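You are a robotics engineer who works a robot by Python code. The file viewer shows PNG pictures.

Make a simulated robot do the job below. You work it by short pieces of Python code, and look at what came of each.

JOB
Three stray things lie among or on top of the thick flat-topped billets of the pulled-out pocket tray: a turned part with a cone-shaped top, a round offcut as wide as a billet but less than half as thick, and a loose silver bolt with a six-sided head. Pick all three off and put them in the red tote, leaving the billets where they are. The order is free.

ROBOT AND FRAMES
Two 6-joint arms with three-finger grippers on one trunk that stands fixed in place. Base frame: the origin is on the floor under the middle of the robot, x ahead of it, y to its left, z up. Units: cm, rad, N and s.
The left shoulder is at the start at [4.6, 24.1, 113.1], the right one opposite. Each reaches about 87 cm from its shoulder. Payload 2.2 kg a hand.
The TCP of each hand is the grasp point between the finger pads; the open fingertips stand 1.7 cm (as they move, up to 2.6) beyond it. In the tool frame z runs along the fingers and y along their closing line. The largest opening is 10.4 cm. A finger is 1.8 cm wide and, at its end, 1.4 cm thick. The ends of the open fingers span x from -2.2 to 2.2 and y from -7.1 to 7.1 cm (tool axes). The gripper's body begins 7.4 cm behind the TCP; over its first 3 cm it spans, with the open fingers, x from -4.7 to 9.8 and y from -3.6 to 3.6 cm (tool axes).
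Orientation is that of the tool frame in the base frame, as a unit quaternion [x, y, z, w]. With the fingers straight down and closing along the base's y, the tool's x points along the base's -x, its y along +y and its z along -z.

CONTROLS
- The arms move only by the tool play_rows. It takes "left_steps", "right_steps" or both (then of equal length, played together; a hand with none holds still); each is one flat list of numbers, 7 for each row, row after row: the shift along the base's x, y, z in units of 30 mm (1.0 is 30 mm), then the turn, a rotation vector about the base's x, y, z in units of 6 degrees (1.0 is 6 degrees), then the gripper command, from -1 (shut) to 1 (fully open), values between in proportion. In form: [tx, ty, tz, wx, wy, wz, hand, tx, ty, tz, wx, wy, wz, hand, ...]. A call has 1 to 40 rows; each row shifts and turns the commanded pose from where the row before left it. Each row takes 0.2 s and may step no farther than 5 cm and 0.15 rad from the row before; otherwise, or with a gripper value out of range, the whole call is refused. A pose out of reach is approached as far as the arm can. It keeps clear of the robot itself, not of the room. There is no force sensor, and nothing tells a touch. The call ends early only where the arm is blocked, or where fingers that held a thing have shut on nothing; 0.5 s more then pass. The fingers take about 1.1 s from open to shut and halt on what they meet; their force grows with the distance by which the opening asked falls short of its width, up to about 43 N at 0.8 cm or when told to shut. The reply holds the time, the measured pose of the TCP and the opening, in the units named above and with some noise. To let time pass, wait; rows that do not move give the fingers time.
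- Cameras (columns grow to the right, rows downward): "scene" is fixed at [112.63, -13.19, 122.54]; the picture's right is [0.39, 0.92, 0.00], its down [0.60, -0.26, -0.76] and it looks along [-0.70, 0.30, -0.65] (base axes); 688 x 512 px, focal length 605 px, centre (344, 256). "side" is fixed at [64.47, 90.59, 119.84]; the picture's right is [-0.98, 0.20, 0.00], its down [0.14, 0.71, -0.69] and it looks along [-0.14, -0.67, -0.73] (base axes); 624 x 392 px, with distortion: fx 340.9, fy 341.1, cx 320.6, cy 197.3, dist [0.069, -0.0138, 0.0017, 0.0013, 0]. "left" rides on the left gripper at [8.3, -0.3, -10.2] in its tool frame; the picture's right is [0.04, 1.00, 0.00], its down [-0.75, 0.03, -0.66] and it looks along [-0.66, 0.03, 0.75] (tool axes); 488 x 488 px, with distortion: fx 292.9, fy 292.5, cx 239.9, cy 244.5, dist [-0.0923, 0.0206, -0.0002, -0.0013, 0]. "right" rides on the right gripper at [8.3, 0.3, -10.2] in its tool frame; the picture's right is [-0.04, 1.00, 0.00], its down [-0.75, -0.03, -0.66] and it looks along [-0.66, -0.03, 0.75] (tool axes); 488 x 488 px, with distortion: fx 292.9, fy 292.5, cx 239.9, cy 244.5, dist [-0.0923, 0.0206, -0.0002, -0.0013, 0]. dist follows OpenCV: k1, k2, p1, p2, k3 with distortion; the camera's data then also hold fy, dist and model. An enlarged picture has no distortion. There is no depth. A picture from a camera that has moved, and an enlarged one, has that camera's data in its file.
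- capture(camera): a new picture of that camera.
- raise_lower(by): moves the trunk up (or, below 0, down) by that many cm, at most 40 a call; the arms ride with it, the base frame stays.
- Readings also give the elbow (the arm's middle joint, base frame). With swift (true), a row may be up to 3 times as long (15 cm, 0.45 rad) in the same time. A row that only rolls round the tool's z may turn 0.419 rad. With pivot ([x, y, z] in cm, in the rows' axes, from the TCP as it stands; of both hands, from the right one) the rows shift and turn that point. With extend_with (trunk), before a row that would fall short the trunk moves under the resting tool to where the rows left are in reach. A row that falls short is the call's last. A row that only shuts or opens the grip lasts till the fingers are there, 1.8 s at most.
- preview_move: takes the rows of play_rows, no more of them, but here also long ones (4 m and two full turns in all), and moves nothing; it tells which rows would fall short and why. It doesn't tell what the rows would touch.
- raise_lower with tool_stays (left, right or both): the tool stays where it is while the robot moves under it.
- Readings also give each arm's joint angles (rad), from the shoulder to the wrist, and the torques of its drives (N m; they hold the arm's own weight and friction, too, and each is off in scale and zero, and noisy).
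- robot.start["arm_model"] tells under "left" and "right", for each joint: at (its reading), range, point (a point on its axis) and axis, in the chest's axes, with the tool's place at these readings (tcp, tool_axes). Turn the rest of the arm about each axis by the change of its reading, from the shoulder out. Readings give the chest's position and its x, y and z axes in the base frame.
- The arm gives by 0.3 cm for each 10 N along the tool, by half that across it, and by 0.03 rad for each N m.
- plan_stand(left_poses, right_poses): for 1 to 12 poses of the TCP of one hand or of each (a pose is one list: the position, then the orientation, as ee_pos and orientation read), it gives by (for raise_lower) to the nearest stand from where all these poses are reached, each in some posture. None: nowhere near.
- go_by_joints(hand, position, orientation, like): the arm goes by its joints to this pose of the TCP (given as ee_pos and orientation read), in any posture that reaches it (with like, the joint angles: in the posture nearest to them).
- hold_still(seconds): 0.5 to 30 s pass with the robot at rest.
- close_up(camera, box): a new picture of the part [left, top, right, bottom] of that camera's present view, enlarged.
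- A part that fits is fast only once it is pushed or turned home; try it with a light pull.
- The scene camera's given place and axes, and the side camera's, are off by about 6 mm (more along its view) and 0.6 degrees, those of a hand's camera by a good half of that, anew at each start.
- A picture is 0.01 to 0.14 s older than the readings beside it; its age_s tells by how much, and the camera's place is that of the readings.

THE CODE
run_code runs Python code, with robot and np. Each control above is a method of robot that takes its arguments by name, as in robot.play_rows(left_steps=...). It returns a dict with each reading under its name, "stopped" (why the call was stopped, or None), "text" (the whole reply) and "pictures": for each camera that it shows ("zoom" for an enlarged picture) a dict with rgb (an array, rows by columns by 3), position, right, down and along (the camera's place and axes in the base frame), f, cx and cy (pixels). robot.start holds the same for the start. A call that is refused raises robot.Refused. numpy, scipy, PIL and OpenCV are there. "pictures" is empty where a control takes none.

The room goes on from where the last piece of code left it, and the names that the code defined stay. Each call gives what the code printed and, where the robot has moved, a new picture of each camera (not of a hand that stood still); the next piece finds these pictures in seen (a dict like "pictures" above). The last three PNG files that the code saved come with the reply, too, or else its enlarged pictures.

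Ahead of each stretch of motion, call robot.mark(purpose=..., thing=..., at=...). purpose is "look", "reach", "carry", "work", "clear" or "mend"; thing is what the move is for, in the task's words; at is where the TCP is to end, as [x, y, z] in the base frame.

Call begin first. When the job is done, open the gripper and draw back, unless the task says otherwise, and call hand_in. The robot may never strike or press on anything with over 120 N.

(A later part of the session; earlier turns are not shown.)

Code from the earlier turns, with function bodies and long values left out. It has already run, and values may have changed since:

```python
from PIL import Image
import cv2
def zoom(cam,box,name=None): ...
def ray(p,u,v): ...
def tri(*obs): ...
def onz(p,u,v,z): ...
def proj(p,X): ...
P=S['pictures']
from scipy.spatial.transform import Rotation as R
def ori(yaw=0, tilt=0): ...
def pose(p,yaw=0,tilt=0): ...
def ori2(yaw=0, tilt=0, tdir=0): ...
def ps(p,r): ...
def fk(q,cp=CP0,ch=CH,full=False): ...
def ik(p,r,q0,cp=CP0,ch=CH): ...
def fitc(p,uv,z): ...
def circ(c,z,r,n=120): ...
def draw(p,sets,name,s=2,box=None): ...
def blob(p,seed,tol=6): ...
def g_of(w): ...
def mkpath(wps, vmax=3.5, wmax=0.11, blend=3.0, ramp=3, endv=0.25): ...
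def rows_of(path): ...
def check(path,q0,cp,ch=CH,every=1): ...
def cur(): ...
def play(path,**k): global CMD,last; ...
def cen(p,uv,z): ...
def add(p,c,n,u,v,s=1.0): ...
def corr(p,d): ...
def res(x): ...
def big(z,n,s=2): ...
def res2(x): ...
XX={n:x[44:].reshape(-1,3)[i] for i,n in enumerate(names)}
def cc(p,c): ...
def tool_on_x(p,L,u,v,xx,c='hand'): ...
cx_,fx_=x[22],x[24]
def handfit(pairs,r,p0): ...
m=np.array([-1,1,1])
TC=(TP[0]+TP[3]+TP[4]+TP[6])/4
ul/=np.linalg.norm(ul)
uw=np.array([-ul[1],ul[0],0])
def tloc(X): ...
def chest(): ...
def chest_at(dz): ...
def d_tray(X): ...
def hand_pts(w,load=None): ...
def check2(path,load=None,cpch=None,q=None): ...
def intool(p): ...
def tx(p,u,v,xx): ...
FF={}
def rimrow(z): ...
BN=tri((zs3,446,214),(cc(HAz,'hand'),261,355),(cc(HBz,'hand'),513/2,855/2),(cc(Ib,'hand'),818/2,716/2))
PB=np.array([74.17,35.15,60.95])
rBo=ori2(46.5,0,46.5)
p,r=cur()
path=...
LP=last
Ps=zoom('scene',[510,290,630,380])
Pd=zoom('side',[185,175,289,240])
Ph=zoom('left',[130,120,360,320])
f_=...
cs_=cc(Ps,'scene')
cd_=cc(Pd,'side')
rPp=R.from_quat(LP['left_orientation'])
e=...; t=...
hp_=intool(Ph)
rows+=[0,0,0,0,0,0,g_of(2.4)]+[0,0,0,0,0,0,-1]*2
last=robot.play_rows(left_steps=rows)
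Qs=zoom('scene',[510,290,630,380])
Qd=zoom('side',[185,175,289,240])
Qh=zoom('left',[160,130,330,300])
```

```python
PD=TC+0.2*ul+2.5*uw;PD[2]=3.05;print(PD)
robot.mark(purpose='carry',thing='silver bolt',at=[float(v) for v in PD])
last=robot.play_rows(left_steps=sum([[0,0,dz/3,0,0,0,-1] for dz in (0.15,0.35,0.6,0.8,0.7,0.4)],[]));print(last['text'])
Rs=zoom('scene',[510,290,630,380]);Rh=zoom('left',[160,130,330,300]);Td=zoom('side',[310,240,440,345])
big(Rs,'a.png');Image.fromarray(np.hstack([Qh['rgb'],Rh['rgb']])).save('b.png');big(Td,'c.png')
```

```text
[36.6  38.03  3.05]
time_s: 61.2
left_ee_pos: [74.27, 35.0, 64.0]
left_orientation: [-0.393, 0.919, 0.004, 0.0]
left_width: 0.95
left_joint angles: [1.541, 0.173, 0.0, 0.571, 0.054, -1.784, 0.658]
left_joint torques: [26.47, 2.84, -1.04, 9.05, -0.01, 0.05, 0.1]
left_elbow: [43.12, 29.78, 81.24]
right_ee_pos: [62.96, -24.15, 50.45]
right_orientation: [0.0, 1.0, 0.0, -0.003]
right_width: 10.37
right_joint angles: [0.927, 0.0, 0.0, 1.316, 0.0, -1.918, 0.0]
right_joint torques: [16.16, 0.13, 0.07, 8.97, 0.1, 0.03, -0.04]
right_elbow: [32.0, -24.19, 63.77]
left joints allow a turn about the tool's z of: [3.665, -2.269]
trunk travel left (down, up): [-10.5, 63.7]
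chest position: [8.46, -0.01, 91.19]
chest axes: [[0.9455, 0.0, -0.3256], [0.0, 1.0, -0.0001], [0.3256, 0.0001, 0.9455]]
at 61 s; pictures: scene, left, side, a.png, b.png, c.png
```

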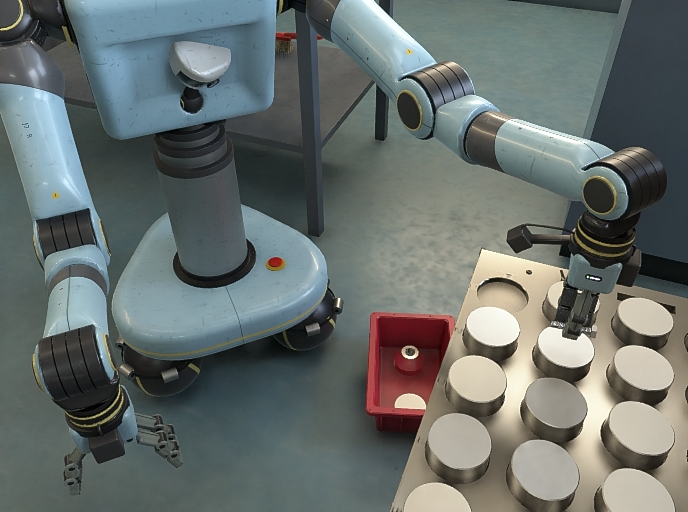

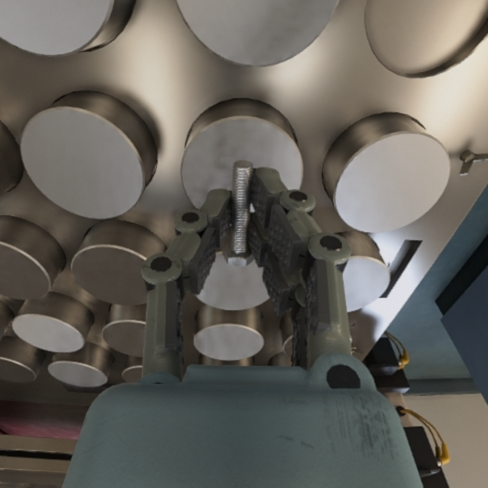

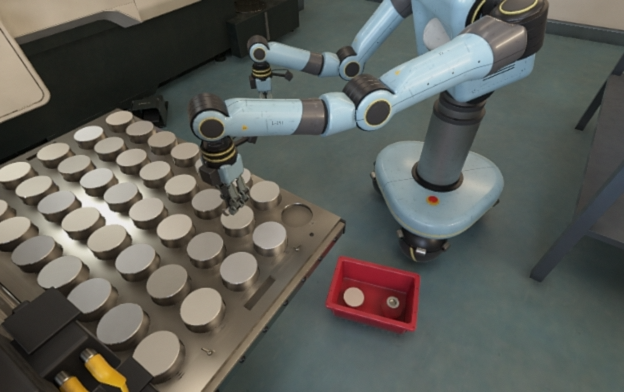

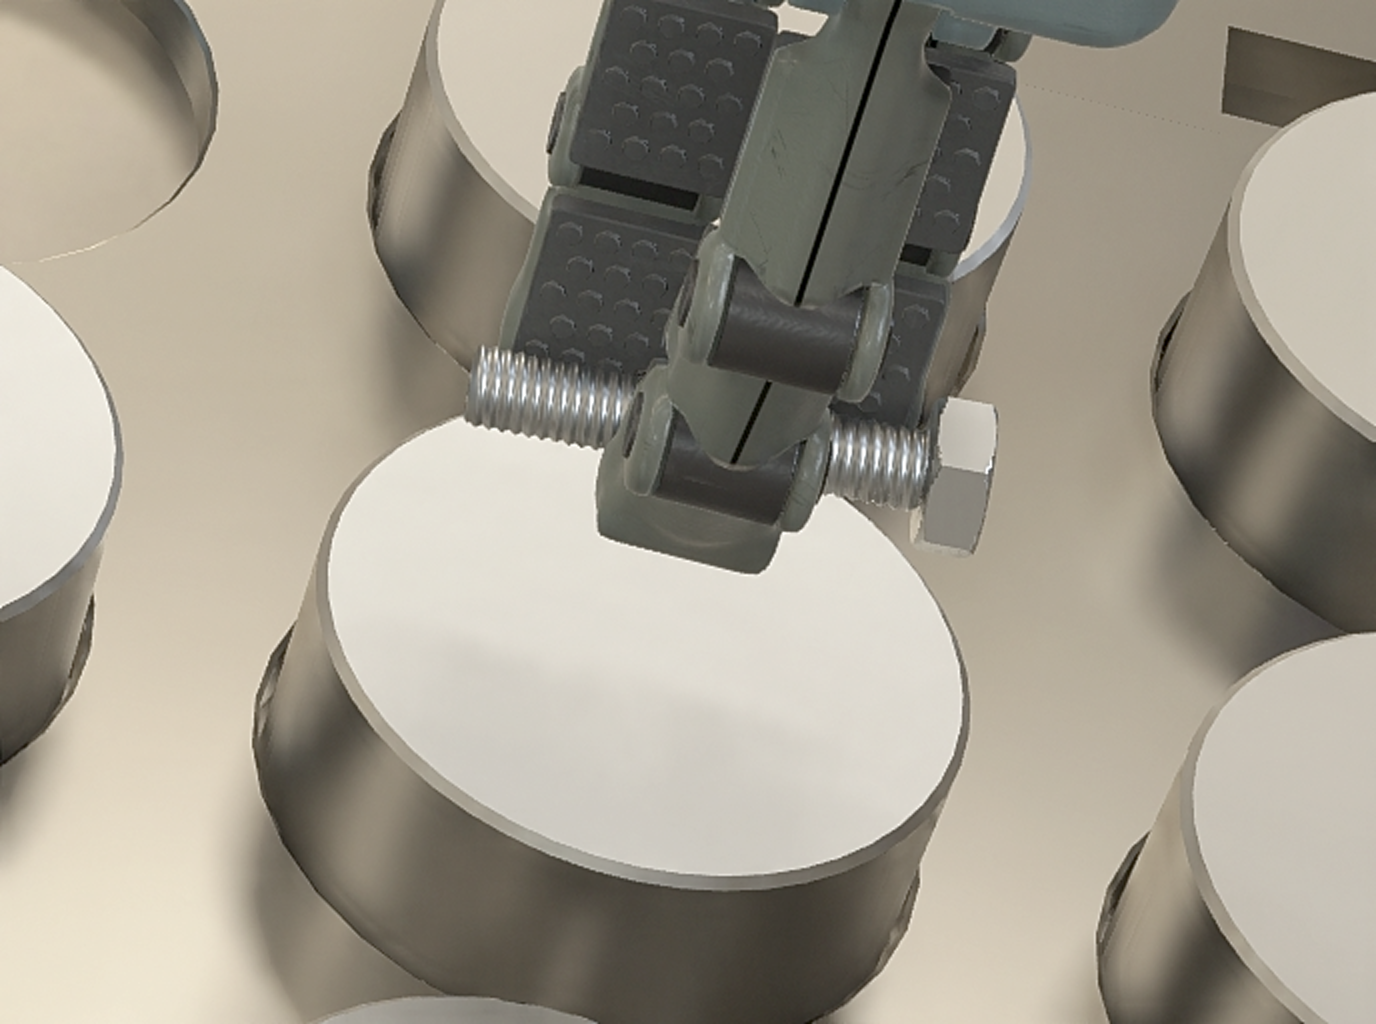

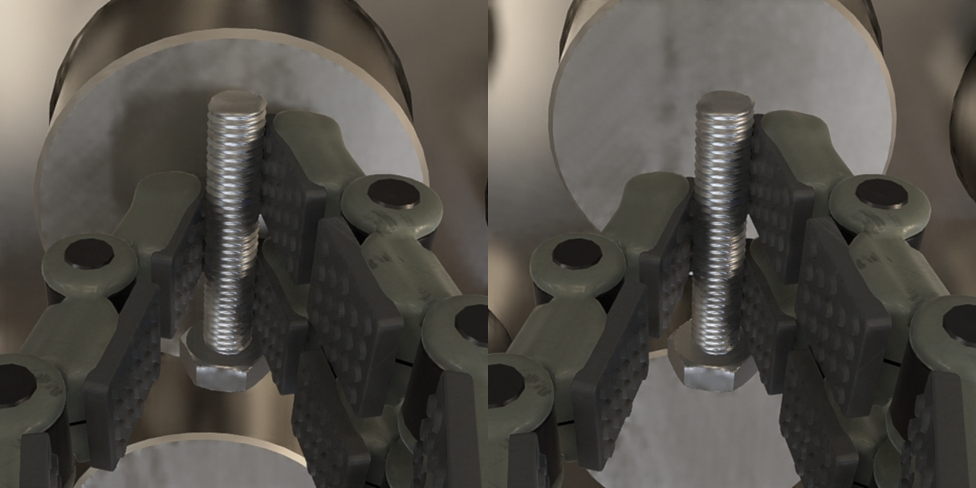

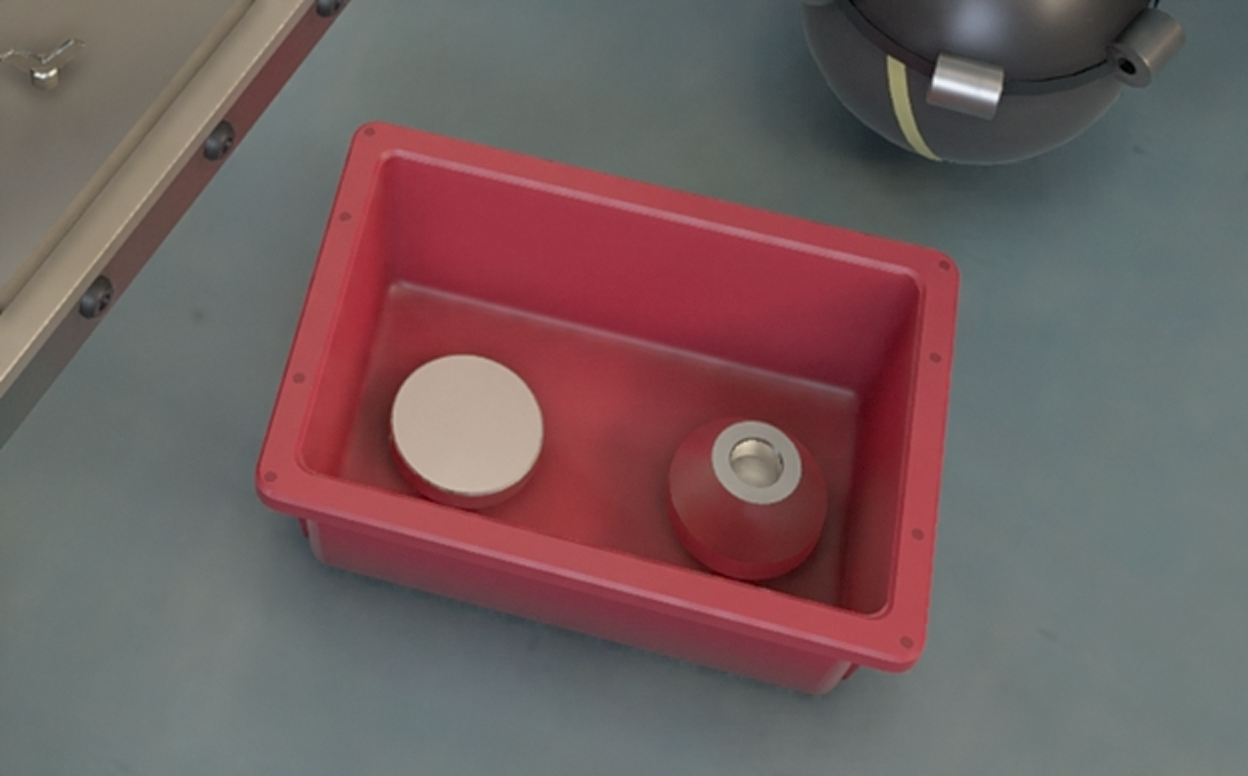

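```python
PD=TC-0.3*ul+2.5*uw;PD[2]=3.05;rD_=ori2(-27,0,0)
p,r=cur()
load=[(2.7,0,2.1,0.5),(-2.9,0,1.7,1.0)]
path=mkpath([(p,r,0),([69.5,32.5,65],ori2(41,14,10),0),([62,28.5,64.7],ori2(30,27,8),0),([50.5,24,61.6],ori2(13,31,3),0),([38,29,45.5],ori2(-5,13,0),0),([PD[0],PD[1],22],rD_,0)],vmax=2.8,wmax=0.08,blend=2.2,ramp=4,endv=0.2)
print(len(path));check2(path[::3],load)
print(ik(PD,rD_,[.5,.2,0,.8,.2,-.8,-.6],*chest_at(-32)))
pv=robot.preview_move(left_steps=rows_of(path))['text'];print(pv)
if pv.startswith('every row'):
    robot.mark(purpose='carry',thing='silver bolt',at=[float(v) for v in PD])
    play(path)
    if last['stopped'] is None and last['left_width']>0.7:
        last=robot.raise_lower(by=-10);print(last['text'])
```

```text
34
0 [74.27 35.   64.  ] [ 1.55  0.17  0.    0.55  0.05 -1.78  0.66] err 0.0 dq 0.02 elb [43. 30. 82.] clear 2.9 19.1
1 [72.58 34.12 64.35] [ 1.36  0.17  0.    0.95  0.08 -1.9   0.66] err 0.0 dq 0.4 elb [41. 30. 76.] clear 3.2 16.3
2 [68.25 31.83 64.91] [ 1.09  0.17  0.    1.48  0.11 -1.96  0.64] err 0.0 dq 0.53 elb [36. 30. 68.] clear 3.0 13.3
3 [62.31 28.74 64.58] [ 0.84  0.12  0.    1.89  0.07 -1.96  0.53] err 0.0 dq 0.41 elb [30. 28. 62.] clear 2.6 14.4
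4 [55.18 25.84 62.86] [ 0.61  0.04  0.    2.19 -0.   -1.96  0.35] err 0.0 dq 0.3 elb [23. 26. 58.] clear 4.0 18.3
5 [48.77 24.76 59.29] [ 0.39  0.02  0.    2.35  0.   -1.91  0.19] err 0.0 dq 0.23 elb [15. 25. 56.] clear 4.4 20.9
6 [43.9  26.64 53.1 ] [ 0.2   0.18  0.    2.34  0.16 -1.82  0.18] err 0.0 dq 0.19 elb [ 9. 30. 57.] clear 5.7 18.2
7 [39.2  28.61 46.82] [ 0.04  0.29  0.    2.27  0.25 -1.7   0.12] err 0.0 dq 0.16 elb [ 4. 34. 58.] clear 7.5 15.0
8 [37.54 31.32 39.6 ] [-0.01  0.35  0.    2.07  0.31 -1.54 -0.02] err 0.0 dq 0.2 elb [ 2. 36. 59.] clear 9.0 10.6
9 [36.94 34.29 32.06] [ 0.03  0.35  0.    1.8   0.34 -1.38 -0.23] err 0.0 dq 0.28 elb [ 4. 36. 59.] clear 7.8 7.8
10 [36.39 37.06 25.02] [ 0.12  0.33  0.    1.48  0.35 -1.25 -0.45] err 0.0 dq 0.31 elb [ 6. 35. 58.] clear 6.3 6.3
11 [36.15 38.25 22.  ] [ 0.17  0.32  0.    1.33  0.34 -1.18 -0.55] err 0.0 dq 0.16 elb [ 8. 35. 58.] clear 6.2 6.2
(array([ 0.41,  0.25,  0.  ,  0.91,  0.34, -0.86, -0.68]), np.float64(3.980881788448531e-14))
every row is in reach
time_s: 68.2
left_ee_pos: [36.19, 38.35, 21.93]
left_orientation: [0.234, 0.972, -0.003, -0.003]
left_width: 0.95
left_joint angles: [0.176, 0.321, 0.0, 1.318, 0.347, -1.185, -0.557]
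left_joint torques: [6.69, 6.9, -1.06, 8.01, -0.04, 0.05, 0.08]
left_elbow: [8.16, 35.18, 57.89]
right_ee_pos: [62.95, -24.14, 50.45]
right_orientation: [0.0, 1.0, 0.0, -0.003]
right_width: 10.37
right_joint angles: [0.927, 0.0, 0.0, 1.316, 0.0, -1.918, 0.0]
right_joint torques: [16.07, -0.01, -0.24, 9.25, 0.12, 0.07, -0.07]
right_elbow: [32.0, -24.19, 63.77]
left joints allow a turn about the tool's z of: [2.443, -3.491]
trunk travel left (down, up): [-10.5, 63.7]
chest position: [8.45, -0.0, 91.19]
chest axes: [[0.9456, 0.0, -0.3255], [0.0, 1.0, -0.0001], [0.3255, 0.0001, 0.9456]]
time_s: 70.0
left_ee_pos: [36.03, 38.37, 12.11]
left_orientation: [0.234, 0.972, -0.004, -0.003]
left_width: 0.95
left_joint angles: [0.22, 0.349, 0.0, 1.417, 0.377, -1.171, -0.531]
left_joint torques: [4.98, 6.92, -0.77, 7.47, -0.05, 0.2, 0.06]
left_elbow: [8.39, 35.95, 48.74]
right_ee_pos: [62.93, -24.16, 40.46]
right_orientation: [0.0, 1.0, 0.0, -0.001]
right_width: 10.37
right_joint angles: [0.976, 0.0, 0.0, 1.501, -0.002, -1.995, 0.0]
right_joint torques: [14.17, 0.4, -0.35, 9.54, 0.13, 0.09, -0.1]
right_elbow: [32.54, -24.04, 51.59]
trunk travel left (down, up): [-0.5, 73.7]
chest position: [12.11, 0.03, 81.29]
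chest axes: [[0.8847, -0.0001, -0.4661], [0.0, 1.0, -0.0001], [0.4661, 0.0001, 0.8847]]
at 70 s; pictures: scene, right, left, side
```

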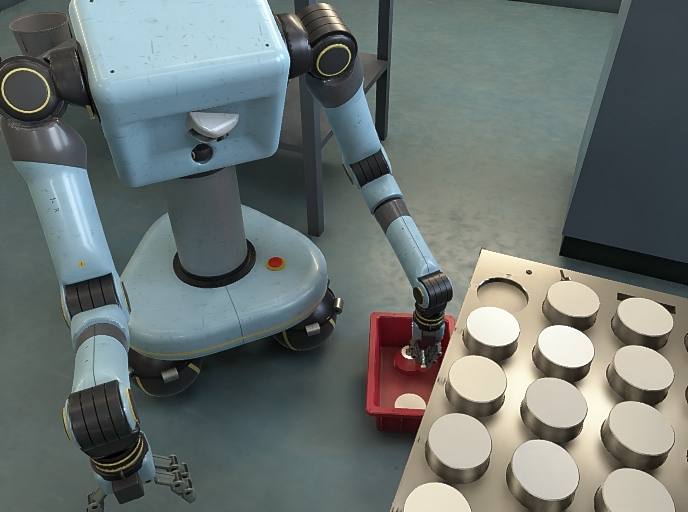

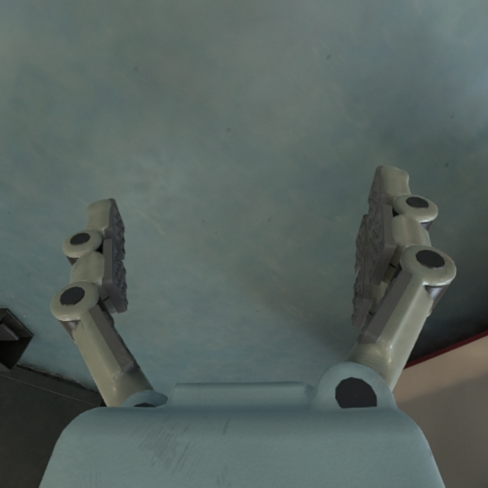

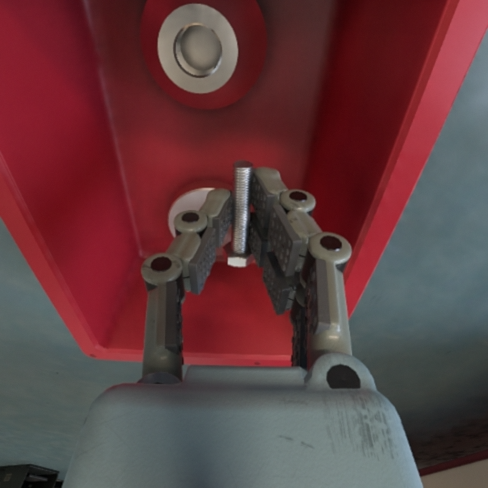

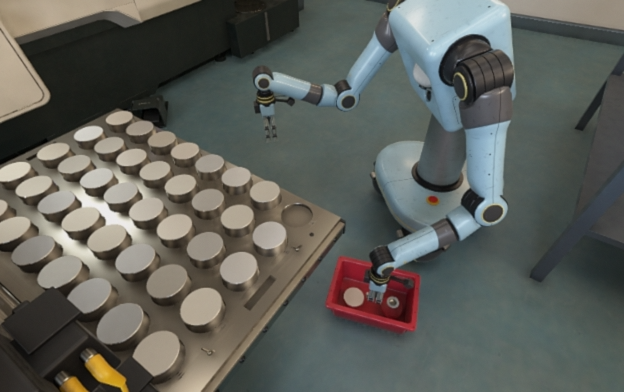

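```python
h=intool(seen['left'])
c1=fitc(h,[(158,45),(197,3),(238,50),(202,94)],7.2);c2=fitc(h,[(168,220),(180,197),(205,187.5),(228,189)],10.2);wall=[onz(h,u,v,1.15) for u,v in ((440,50),(410,130),(380,205))]
print(c1,c2,wall)
if np.hypot(c1[0][0]-2.7,abs(c1[0][1])-0.5)>4.2 and min(w[1] for w in wall)>5.2:
    p,r=cur();robot.mark(purpose='carry',thing='silver bolt',at=[float(p[0]),float(p[1]),3.05])
    zs=[p[2],11.5,10.2,8.3,6.4,4.9,3.9,3.35,3.08]
    play([(np.array([p[0],p[1],z]),r,0) for z in zs])
    Uh=zoom('left',[100,60,390,350]);big(Uh,'a.png');Us=zoom('scene',[350,325,470,415]);big(Us,'b.png')
```

```text
(array([ 6.52, -2.59]), np.float64(2.1399971078509243), np.float64(0.017497620512497924)) (array([-7.66, -2.07]), np.float64(4.200654050744782), np.float64(0.027847040097197073)) [array([7.93, 6.8 , 1.15]), array([4.98, 6.82, 1.15]), array([1.22, 6.82, 1.15])]
time_s: 72.0
left_ee_pos: [36.01, 38.42, 3.02]
left_orientation: [0.234, 0.972, -0.001, -0.001]
left_width: 0.95
left_joint angles: [0.417, 0.257, 0.0, 0.899, 0.34, -0.862, -0.681]
left_joint torques: [6.2, 6.06, -0.99, 5.36, 0.08, 0.04, 0.06]
left_elbow: [14.54, 33.07, 46.89]
right_ee_pos: [62.77, -24.11, 40.33]
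right_orientation: [0.0, 1.0, 0.0, -0.002]
right_width: 10.37
right_joint angles: [0.974, 0.0, 0.0, 1.497, 0.0, -1.993, 0.0]
right_joint torques: [14.52, 1.01, -0.01, 9.12, 0.1, 0.04, -0.06]
right_elbow: [32.68, -23.93, 51.46]
left joints allow a turn about the tool's z of: [2.269, -3.665]
trunk travel left (down, up): [-0.5, 73.7]
chest position: [12.11, 0.02, 81.29]
chest axes: [[0.8848, 0.0, -0.466], [0.0, 1.0, 0.0], [0.466, 0.0, 0.8848]]
at 72 s; pictures: scene, left, side, a.png, b.png
```

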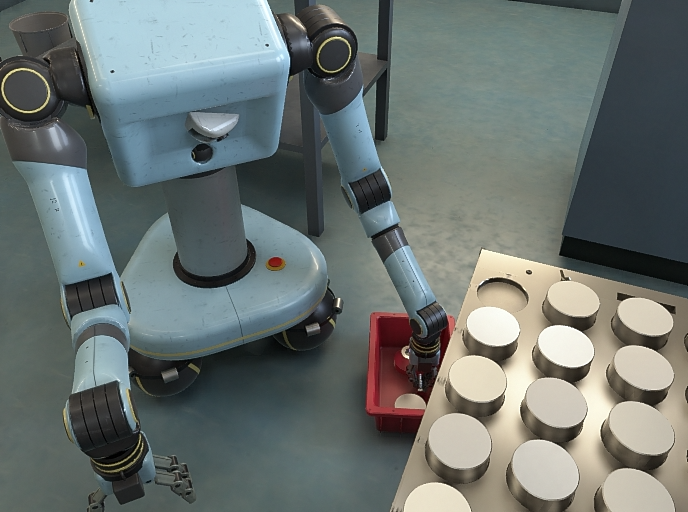

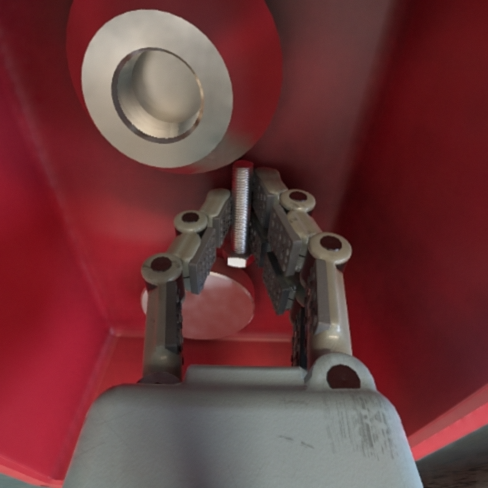

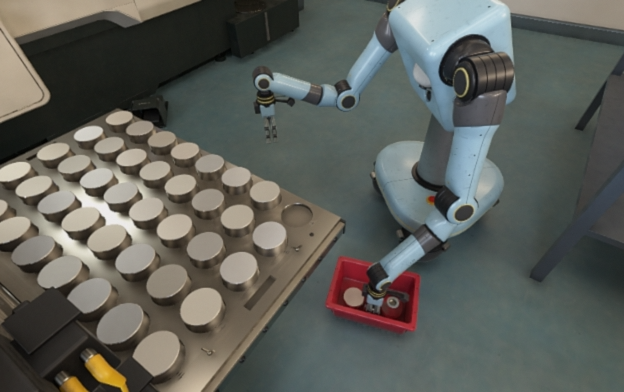

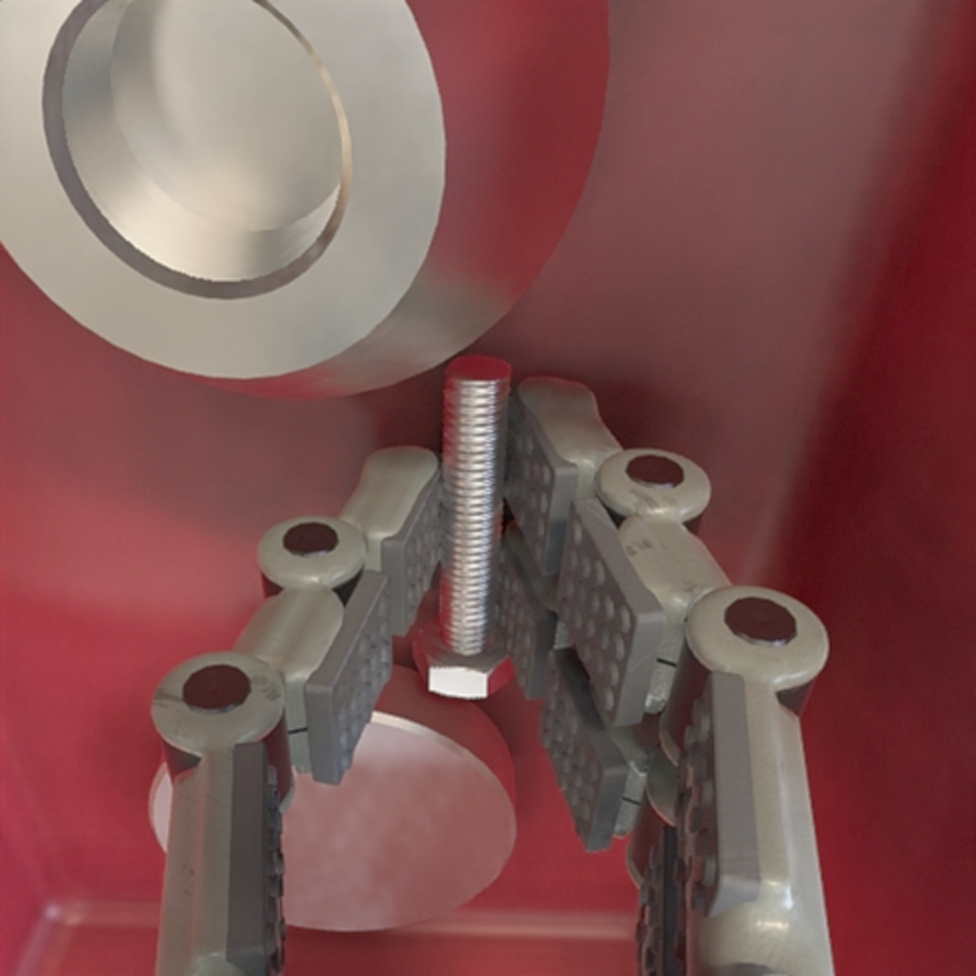

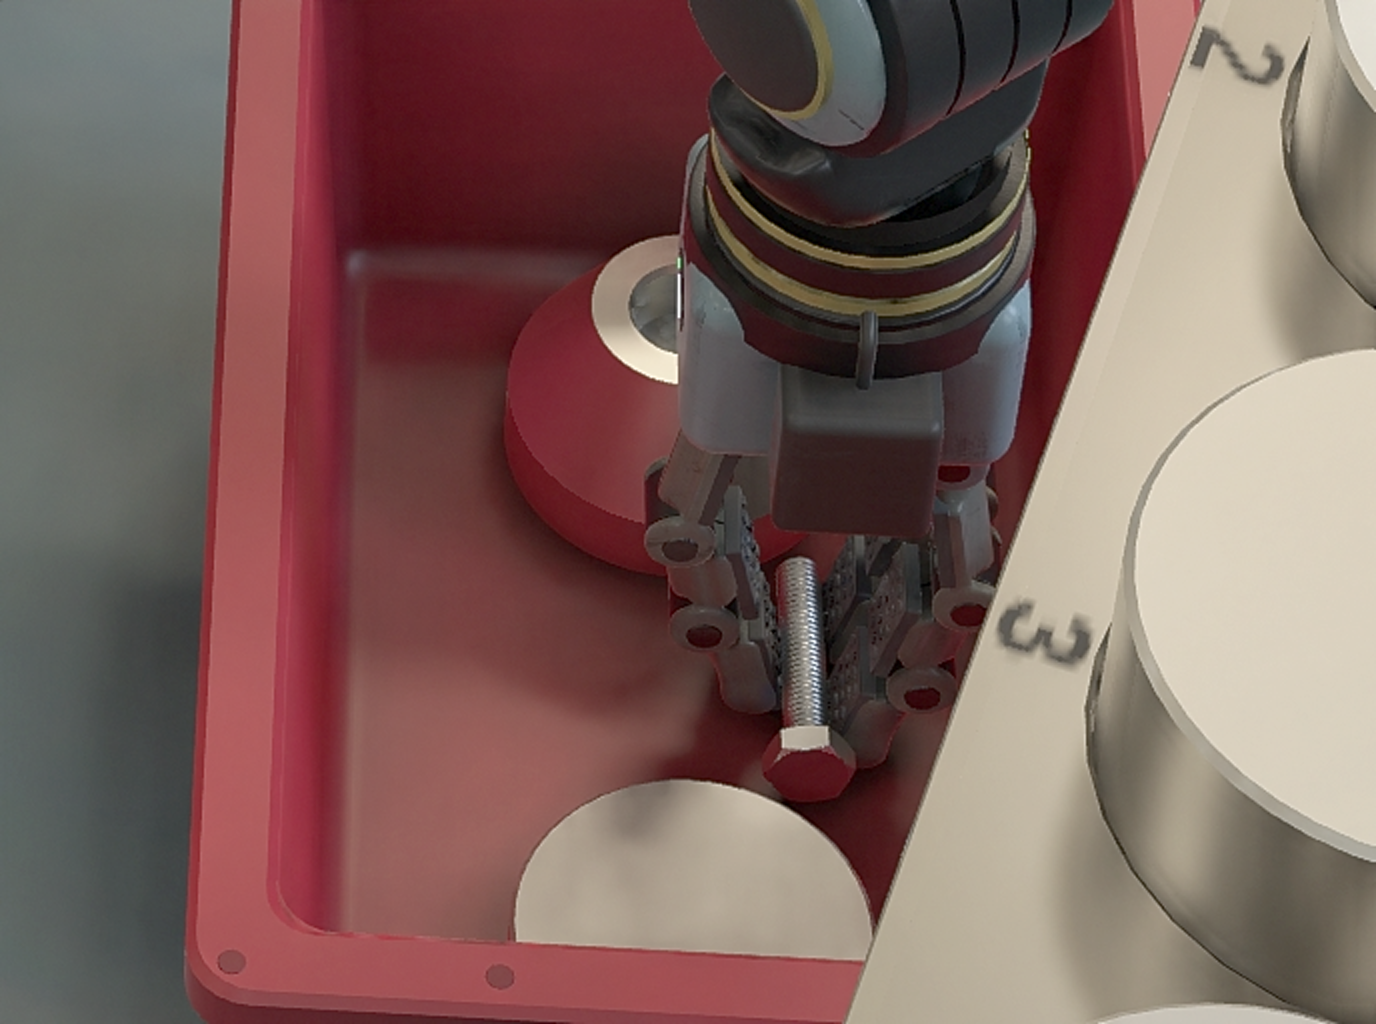

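```python
p,r=cur()
robot.mark(purpose='clear',thing='silver bolt',at=[30,38,33])
last=robot.play_rows(left_steps=[0,0,0,0,0,0,g_of(2.8)]);print(last['left_width'])
if last['left_width']>2.3:
    path=mkpath([(p,r,2.8),(p+[0,0,12],r,2.8),([30,38,33],r,10.4)],vmax=3.5,blend=1.5)
    play(path)
Td=zoom('side',[310,240,440,345]);Tt=zoom('side',[0,90,360,392]);Tv=zoom('scene',[330,305,500,435])
big(Td,'a.png');big(Tv,'b.png')
sn=robot.capture(camera='side')['pictures']['side'];sc=robot.capture(camera='scene')['pictures']['scene']
top=np.hstack([cv2.resize(q['rgb'][95:392,0:360],None,fx=2,fy=2,interpolation=cv2.INTER_CUBIC) for q in (P['side'],sn)])
bot=np.hstack([cv2.resize(q['rgb'][240:512,328:688],None,fx=2,fy=2,interpolation=cv2.INTER_CUBIC) for q in (P['scene'],sc)])
Image.fromarray(np.vstack([top,bot])).save('c.png')
```

```text
2.79
time_s: 75.9
left_ee_pos: [30.19, 37.91, 32.93]
left_orientation: [0.232, 0.973, -0.001, 0.0]
left_width: 10.38
left_joint angles: [-0.232, 0.99, 0.0, 2.258, 0.709, -1.323, 0.112]
left_joint torques: [2.1, 9.57, -1.17, 6.53, 0.04, 0.14, 0.03]
left_elbow: [4.13, 52.6, 64.42]
right_ee_pos: [62.78, -24.12, 40.37]
right_orientation: [0.0, 1.0, 0.0, -0.002]
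right_width: 10.37
right_joint angles: [0.976, 0.0, 0.0, 1.499, 0.0, -1.993, 0.0]
right_joint torques: [14.37, 0.4, -0.3, 8.67, 0.14, 0.05, -0.09]
right_elbow: [32.68, -23.93, 51.46]
left joints allow a turn about the tool's z of: [2.967, -2.793]
trunk travel left (down, up): [-0.5, 73.7]
chest position: [12.11, 0.03, 81.29]
chest axes: [[0.8847, -0.0001, -0.4661], [0.0, 1.0, -0.0002], [0.4661, 0.0001, 0.8847]]
at 76 s; pictures: scene, left, side, a.png, b.png, c.png
```

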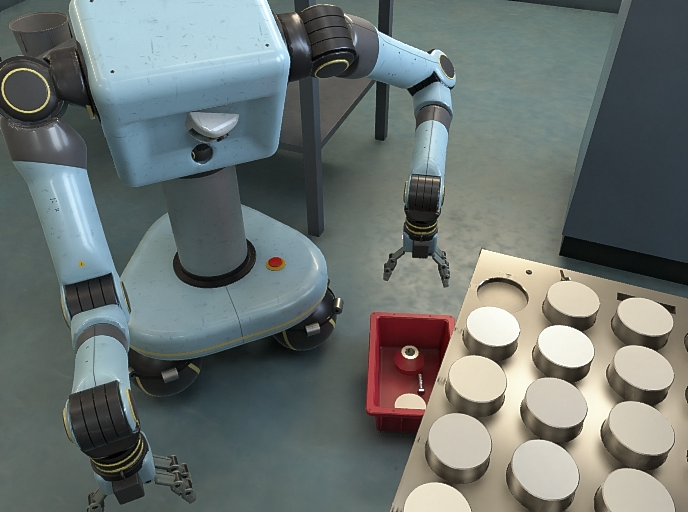

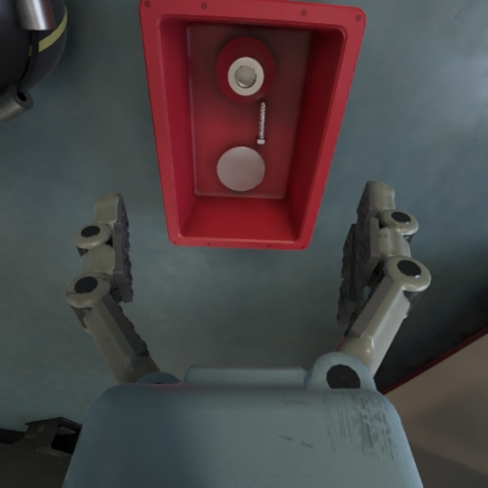

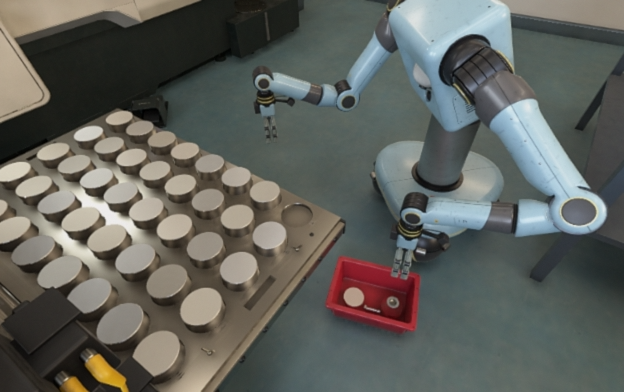

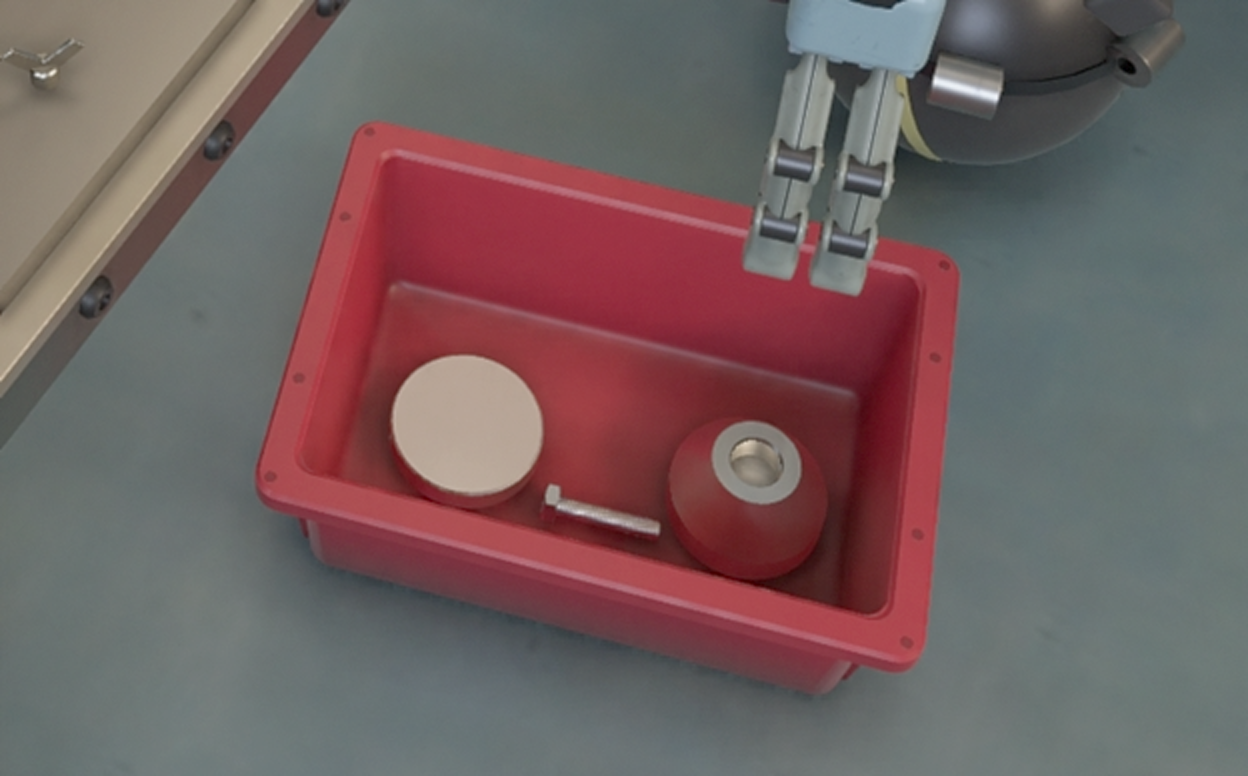

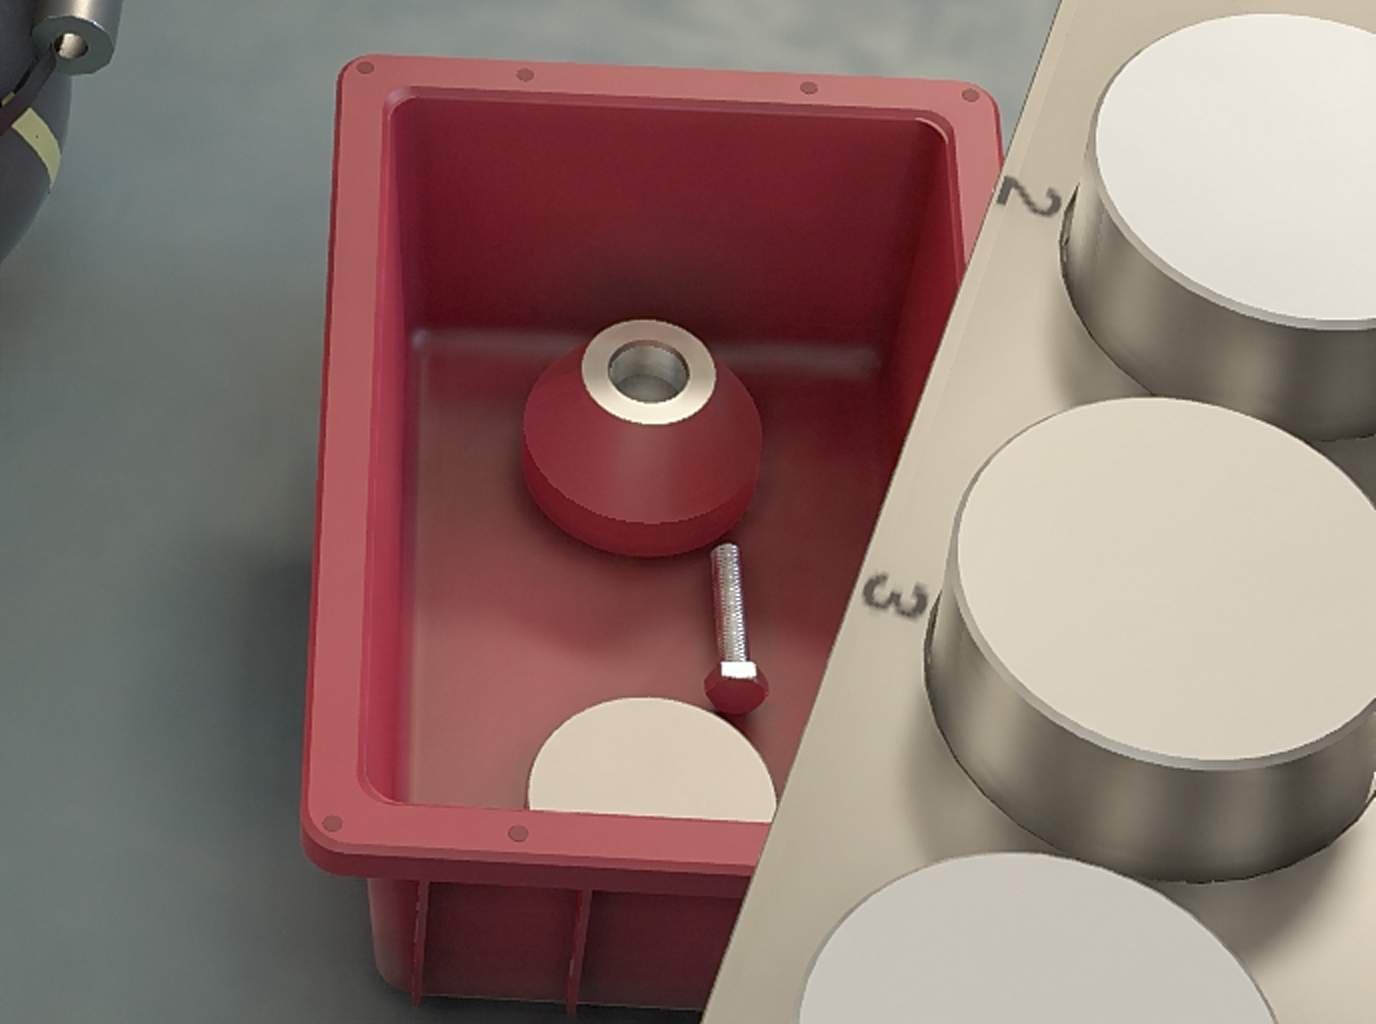

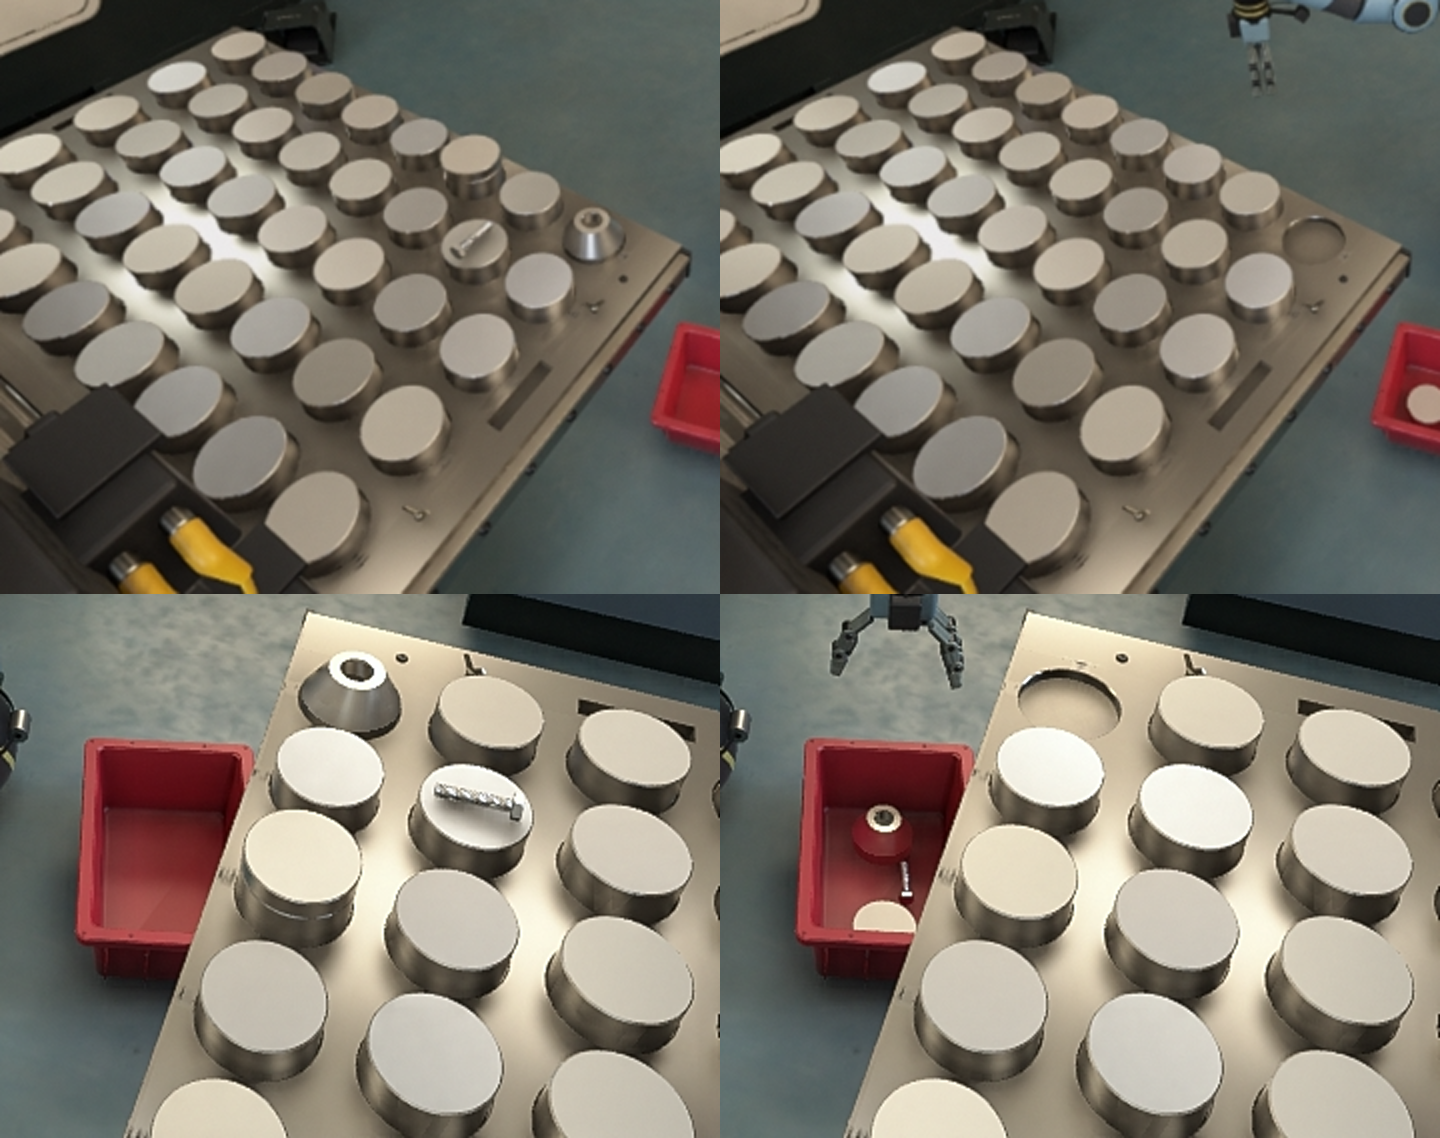

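Request:
hand_in()

```text
Handed in.
```

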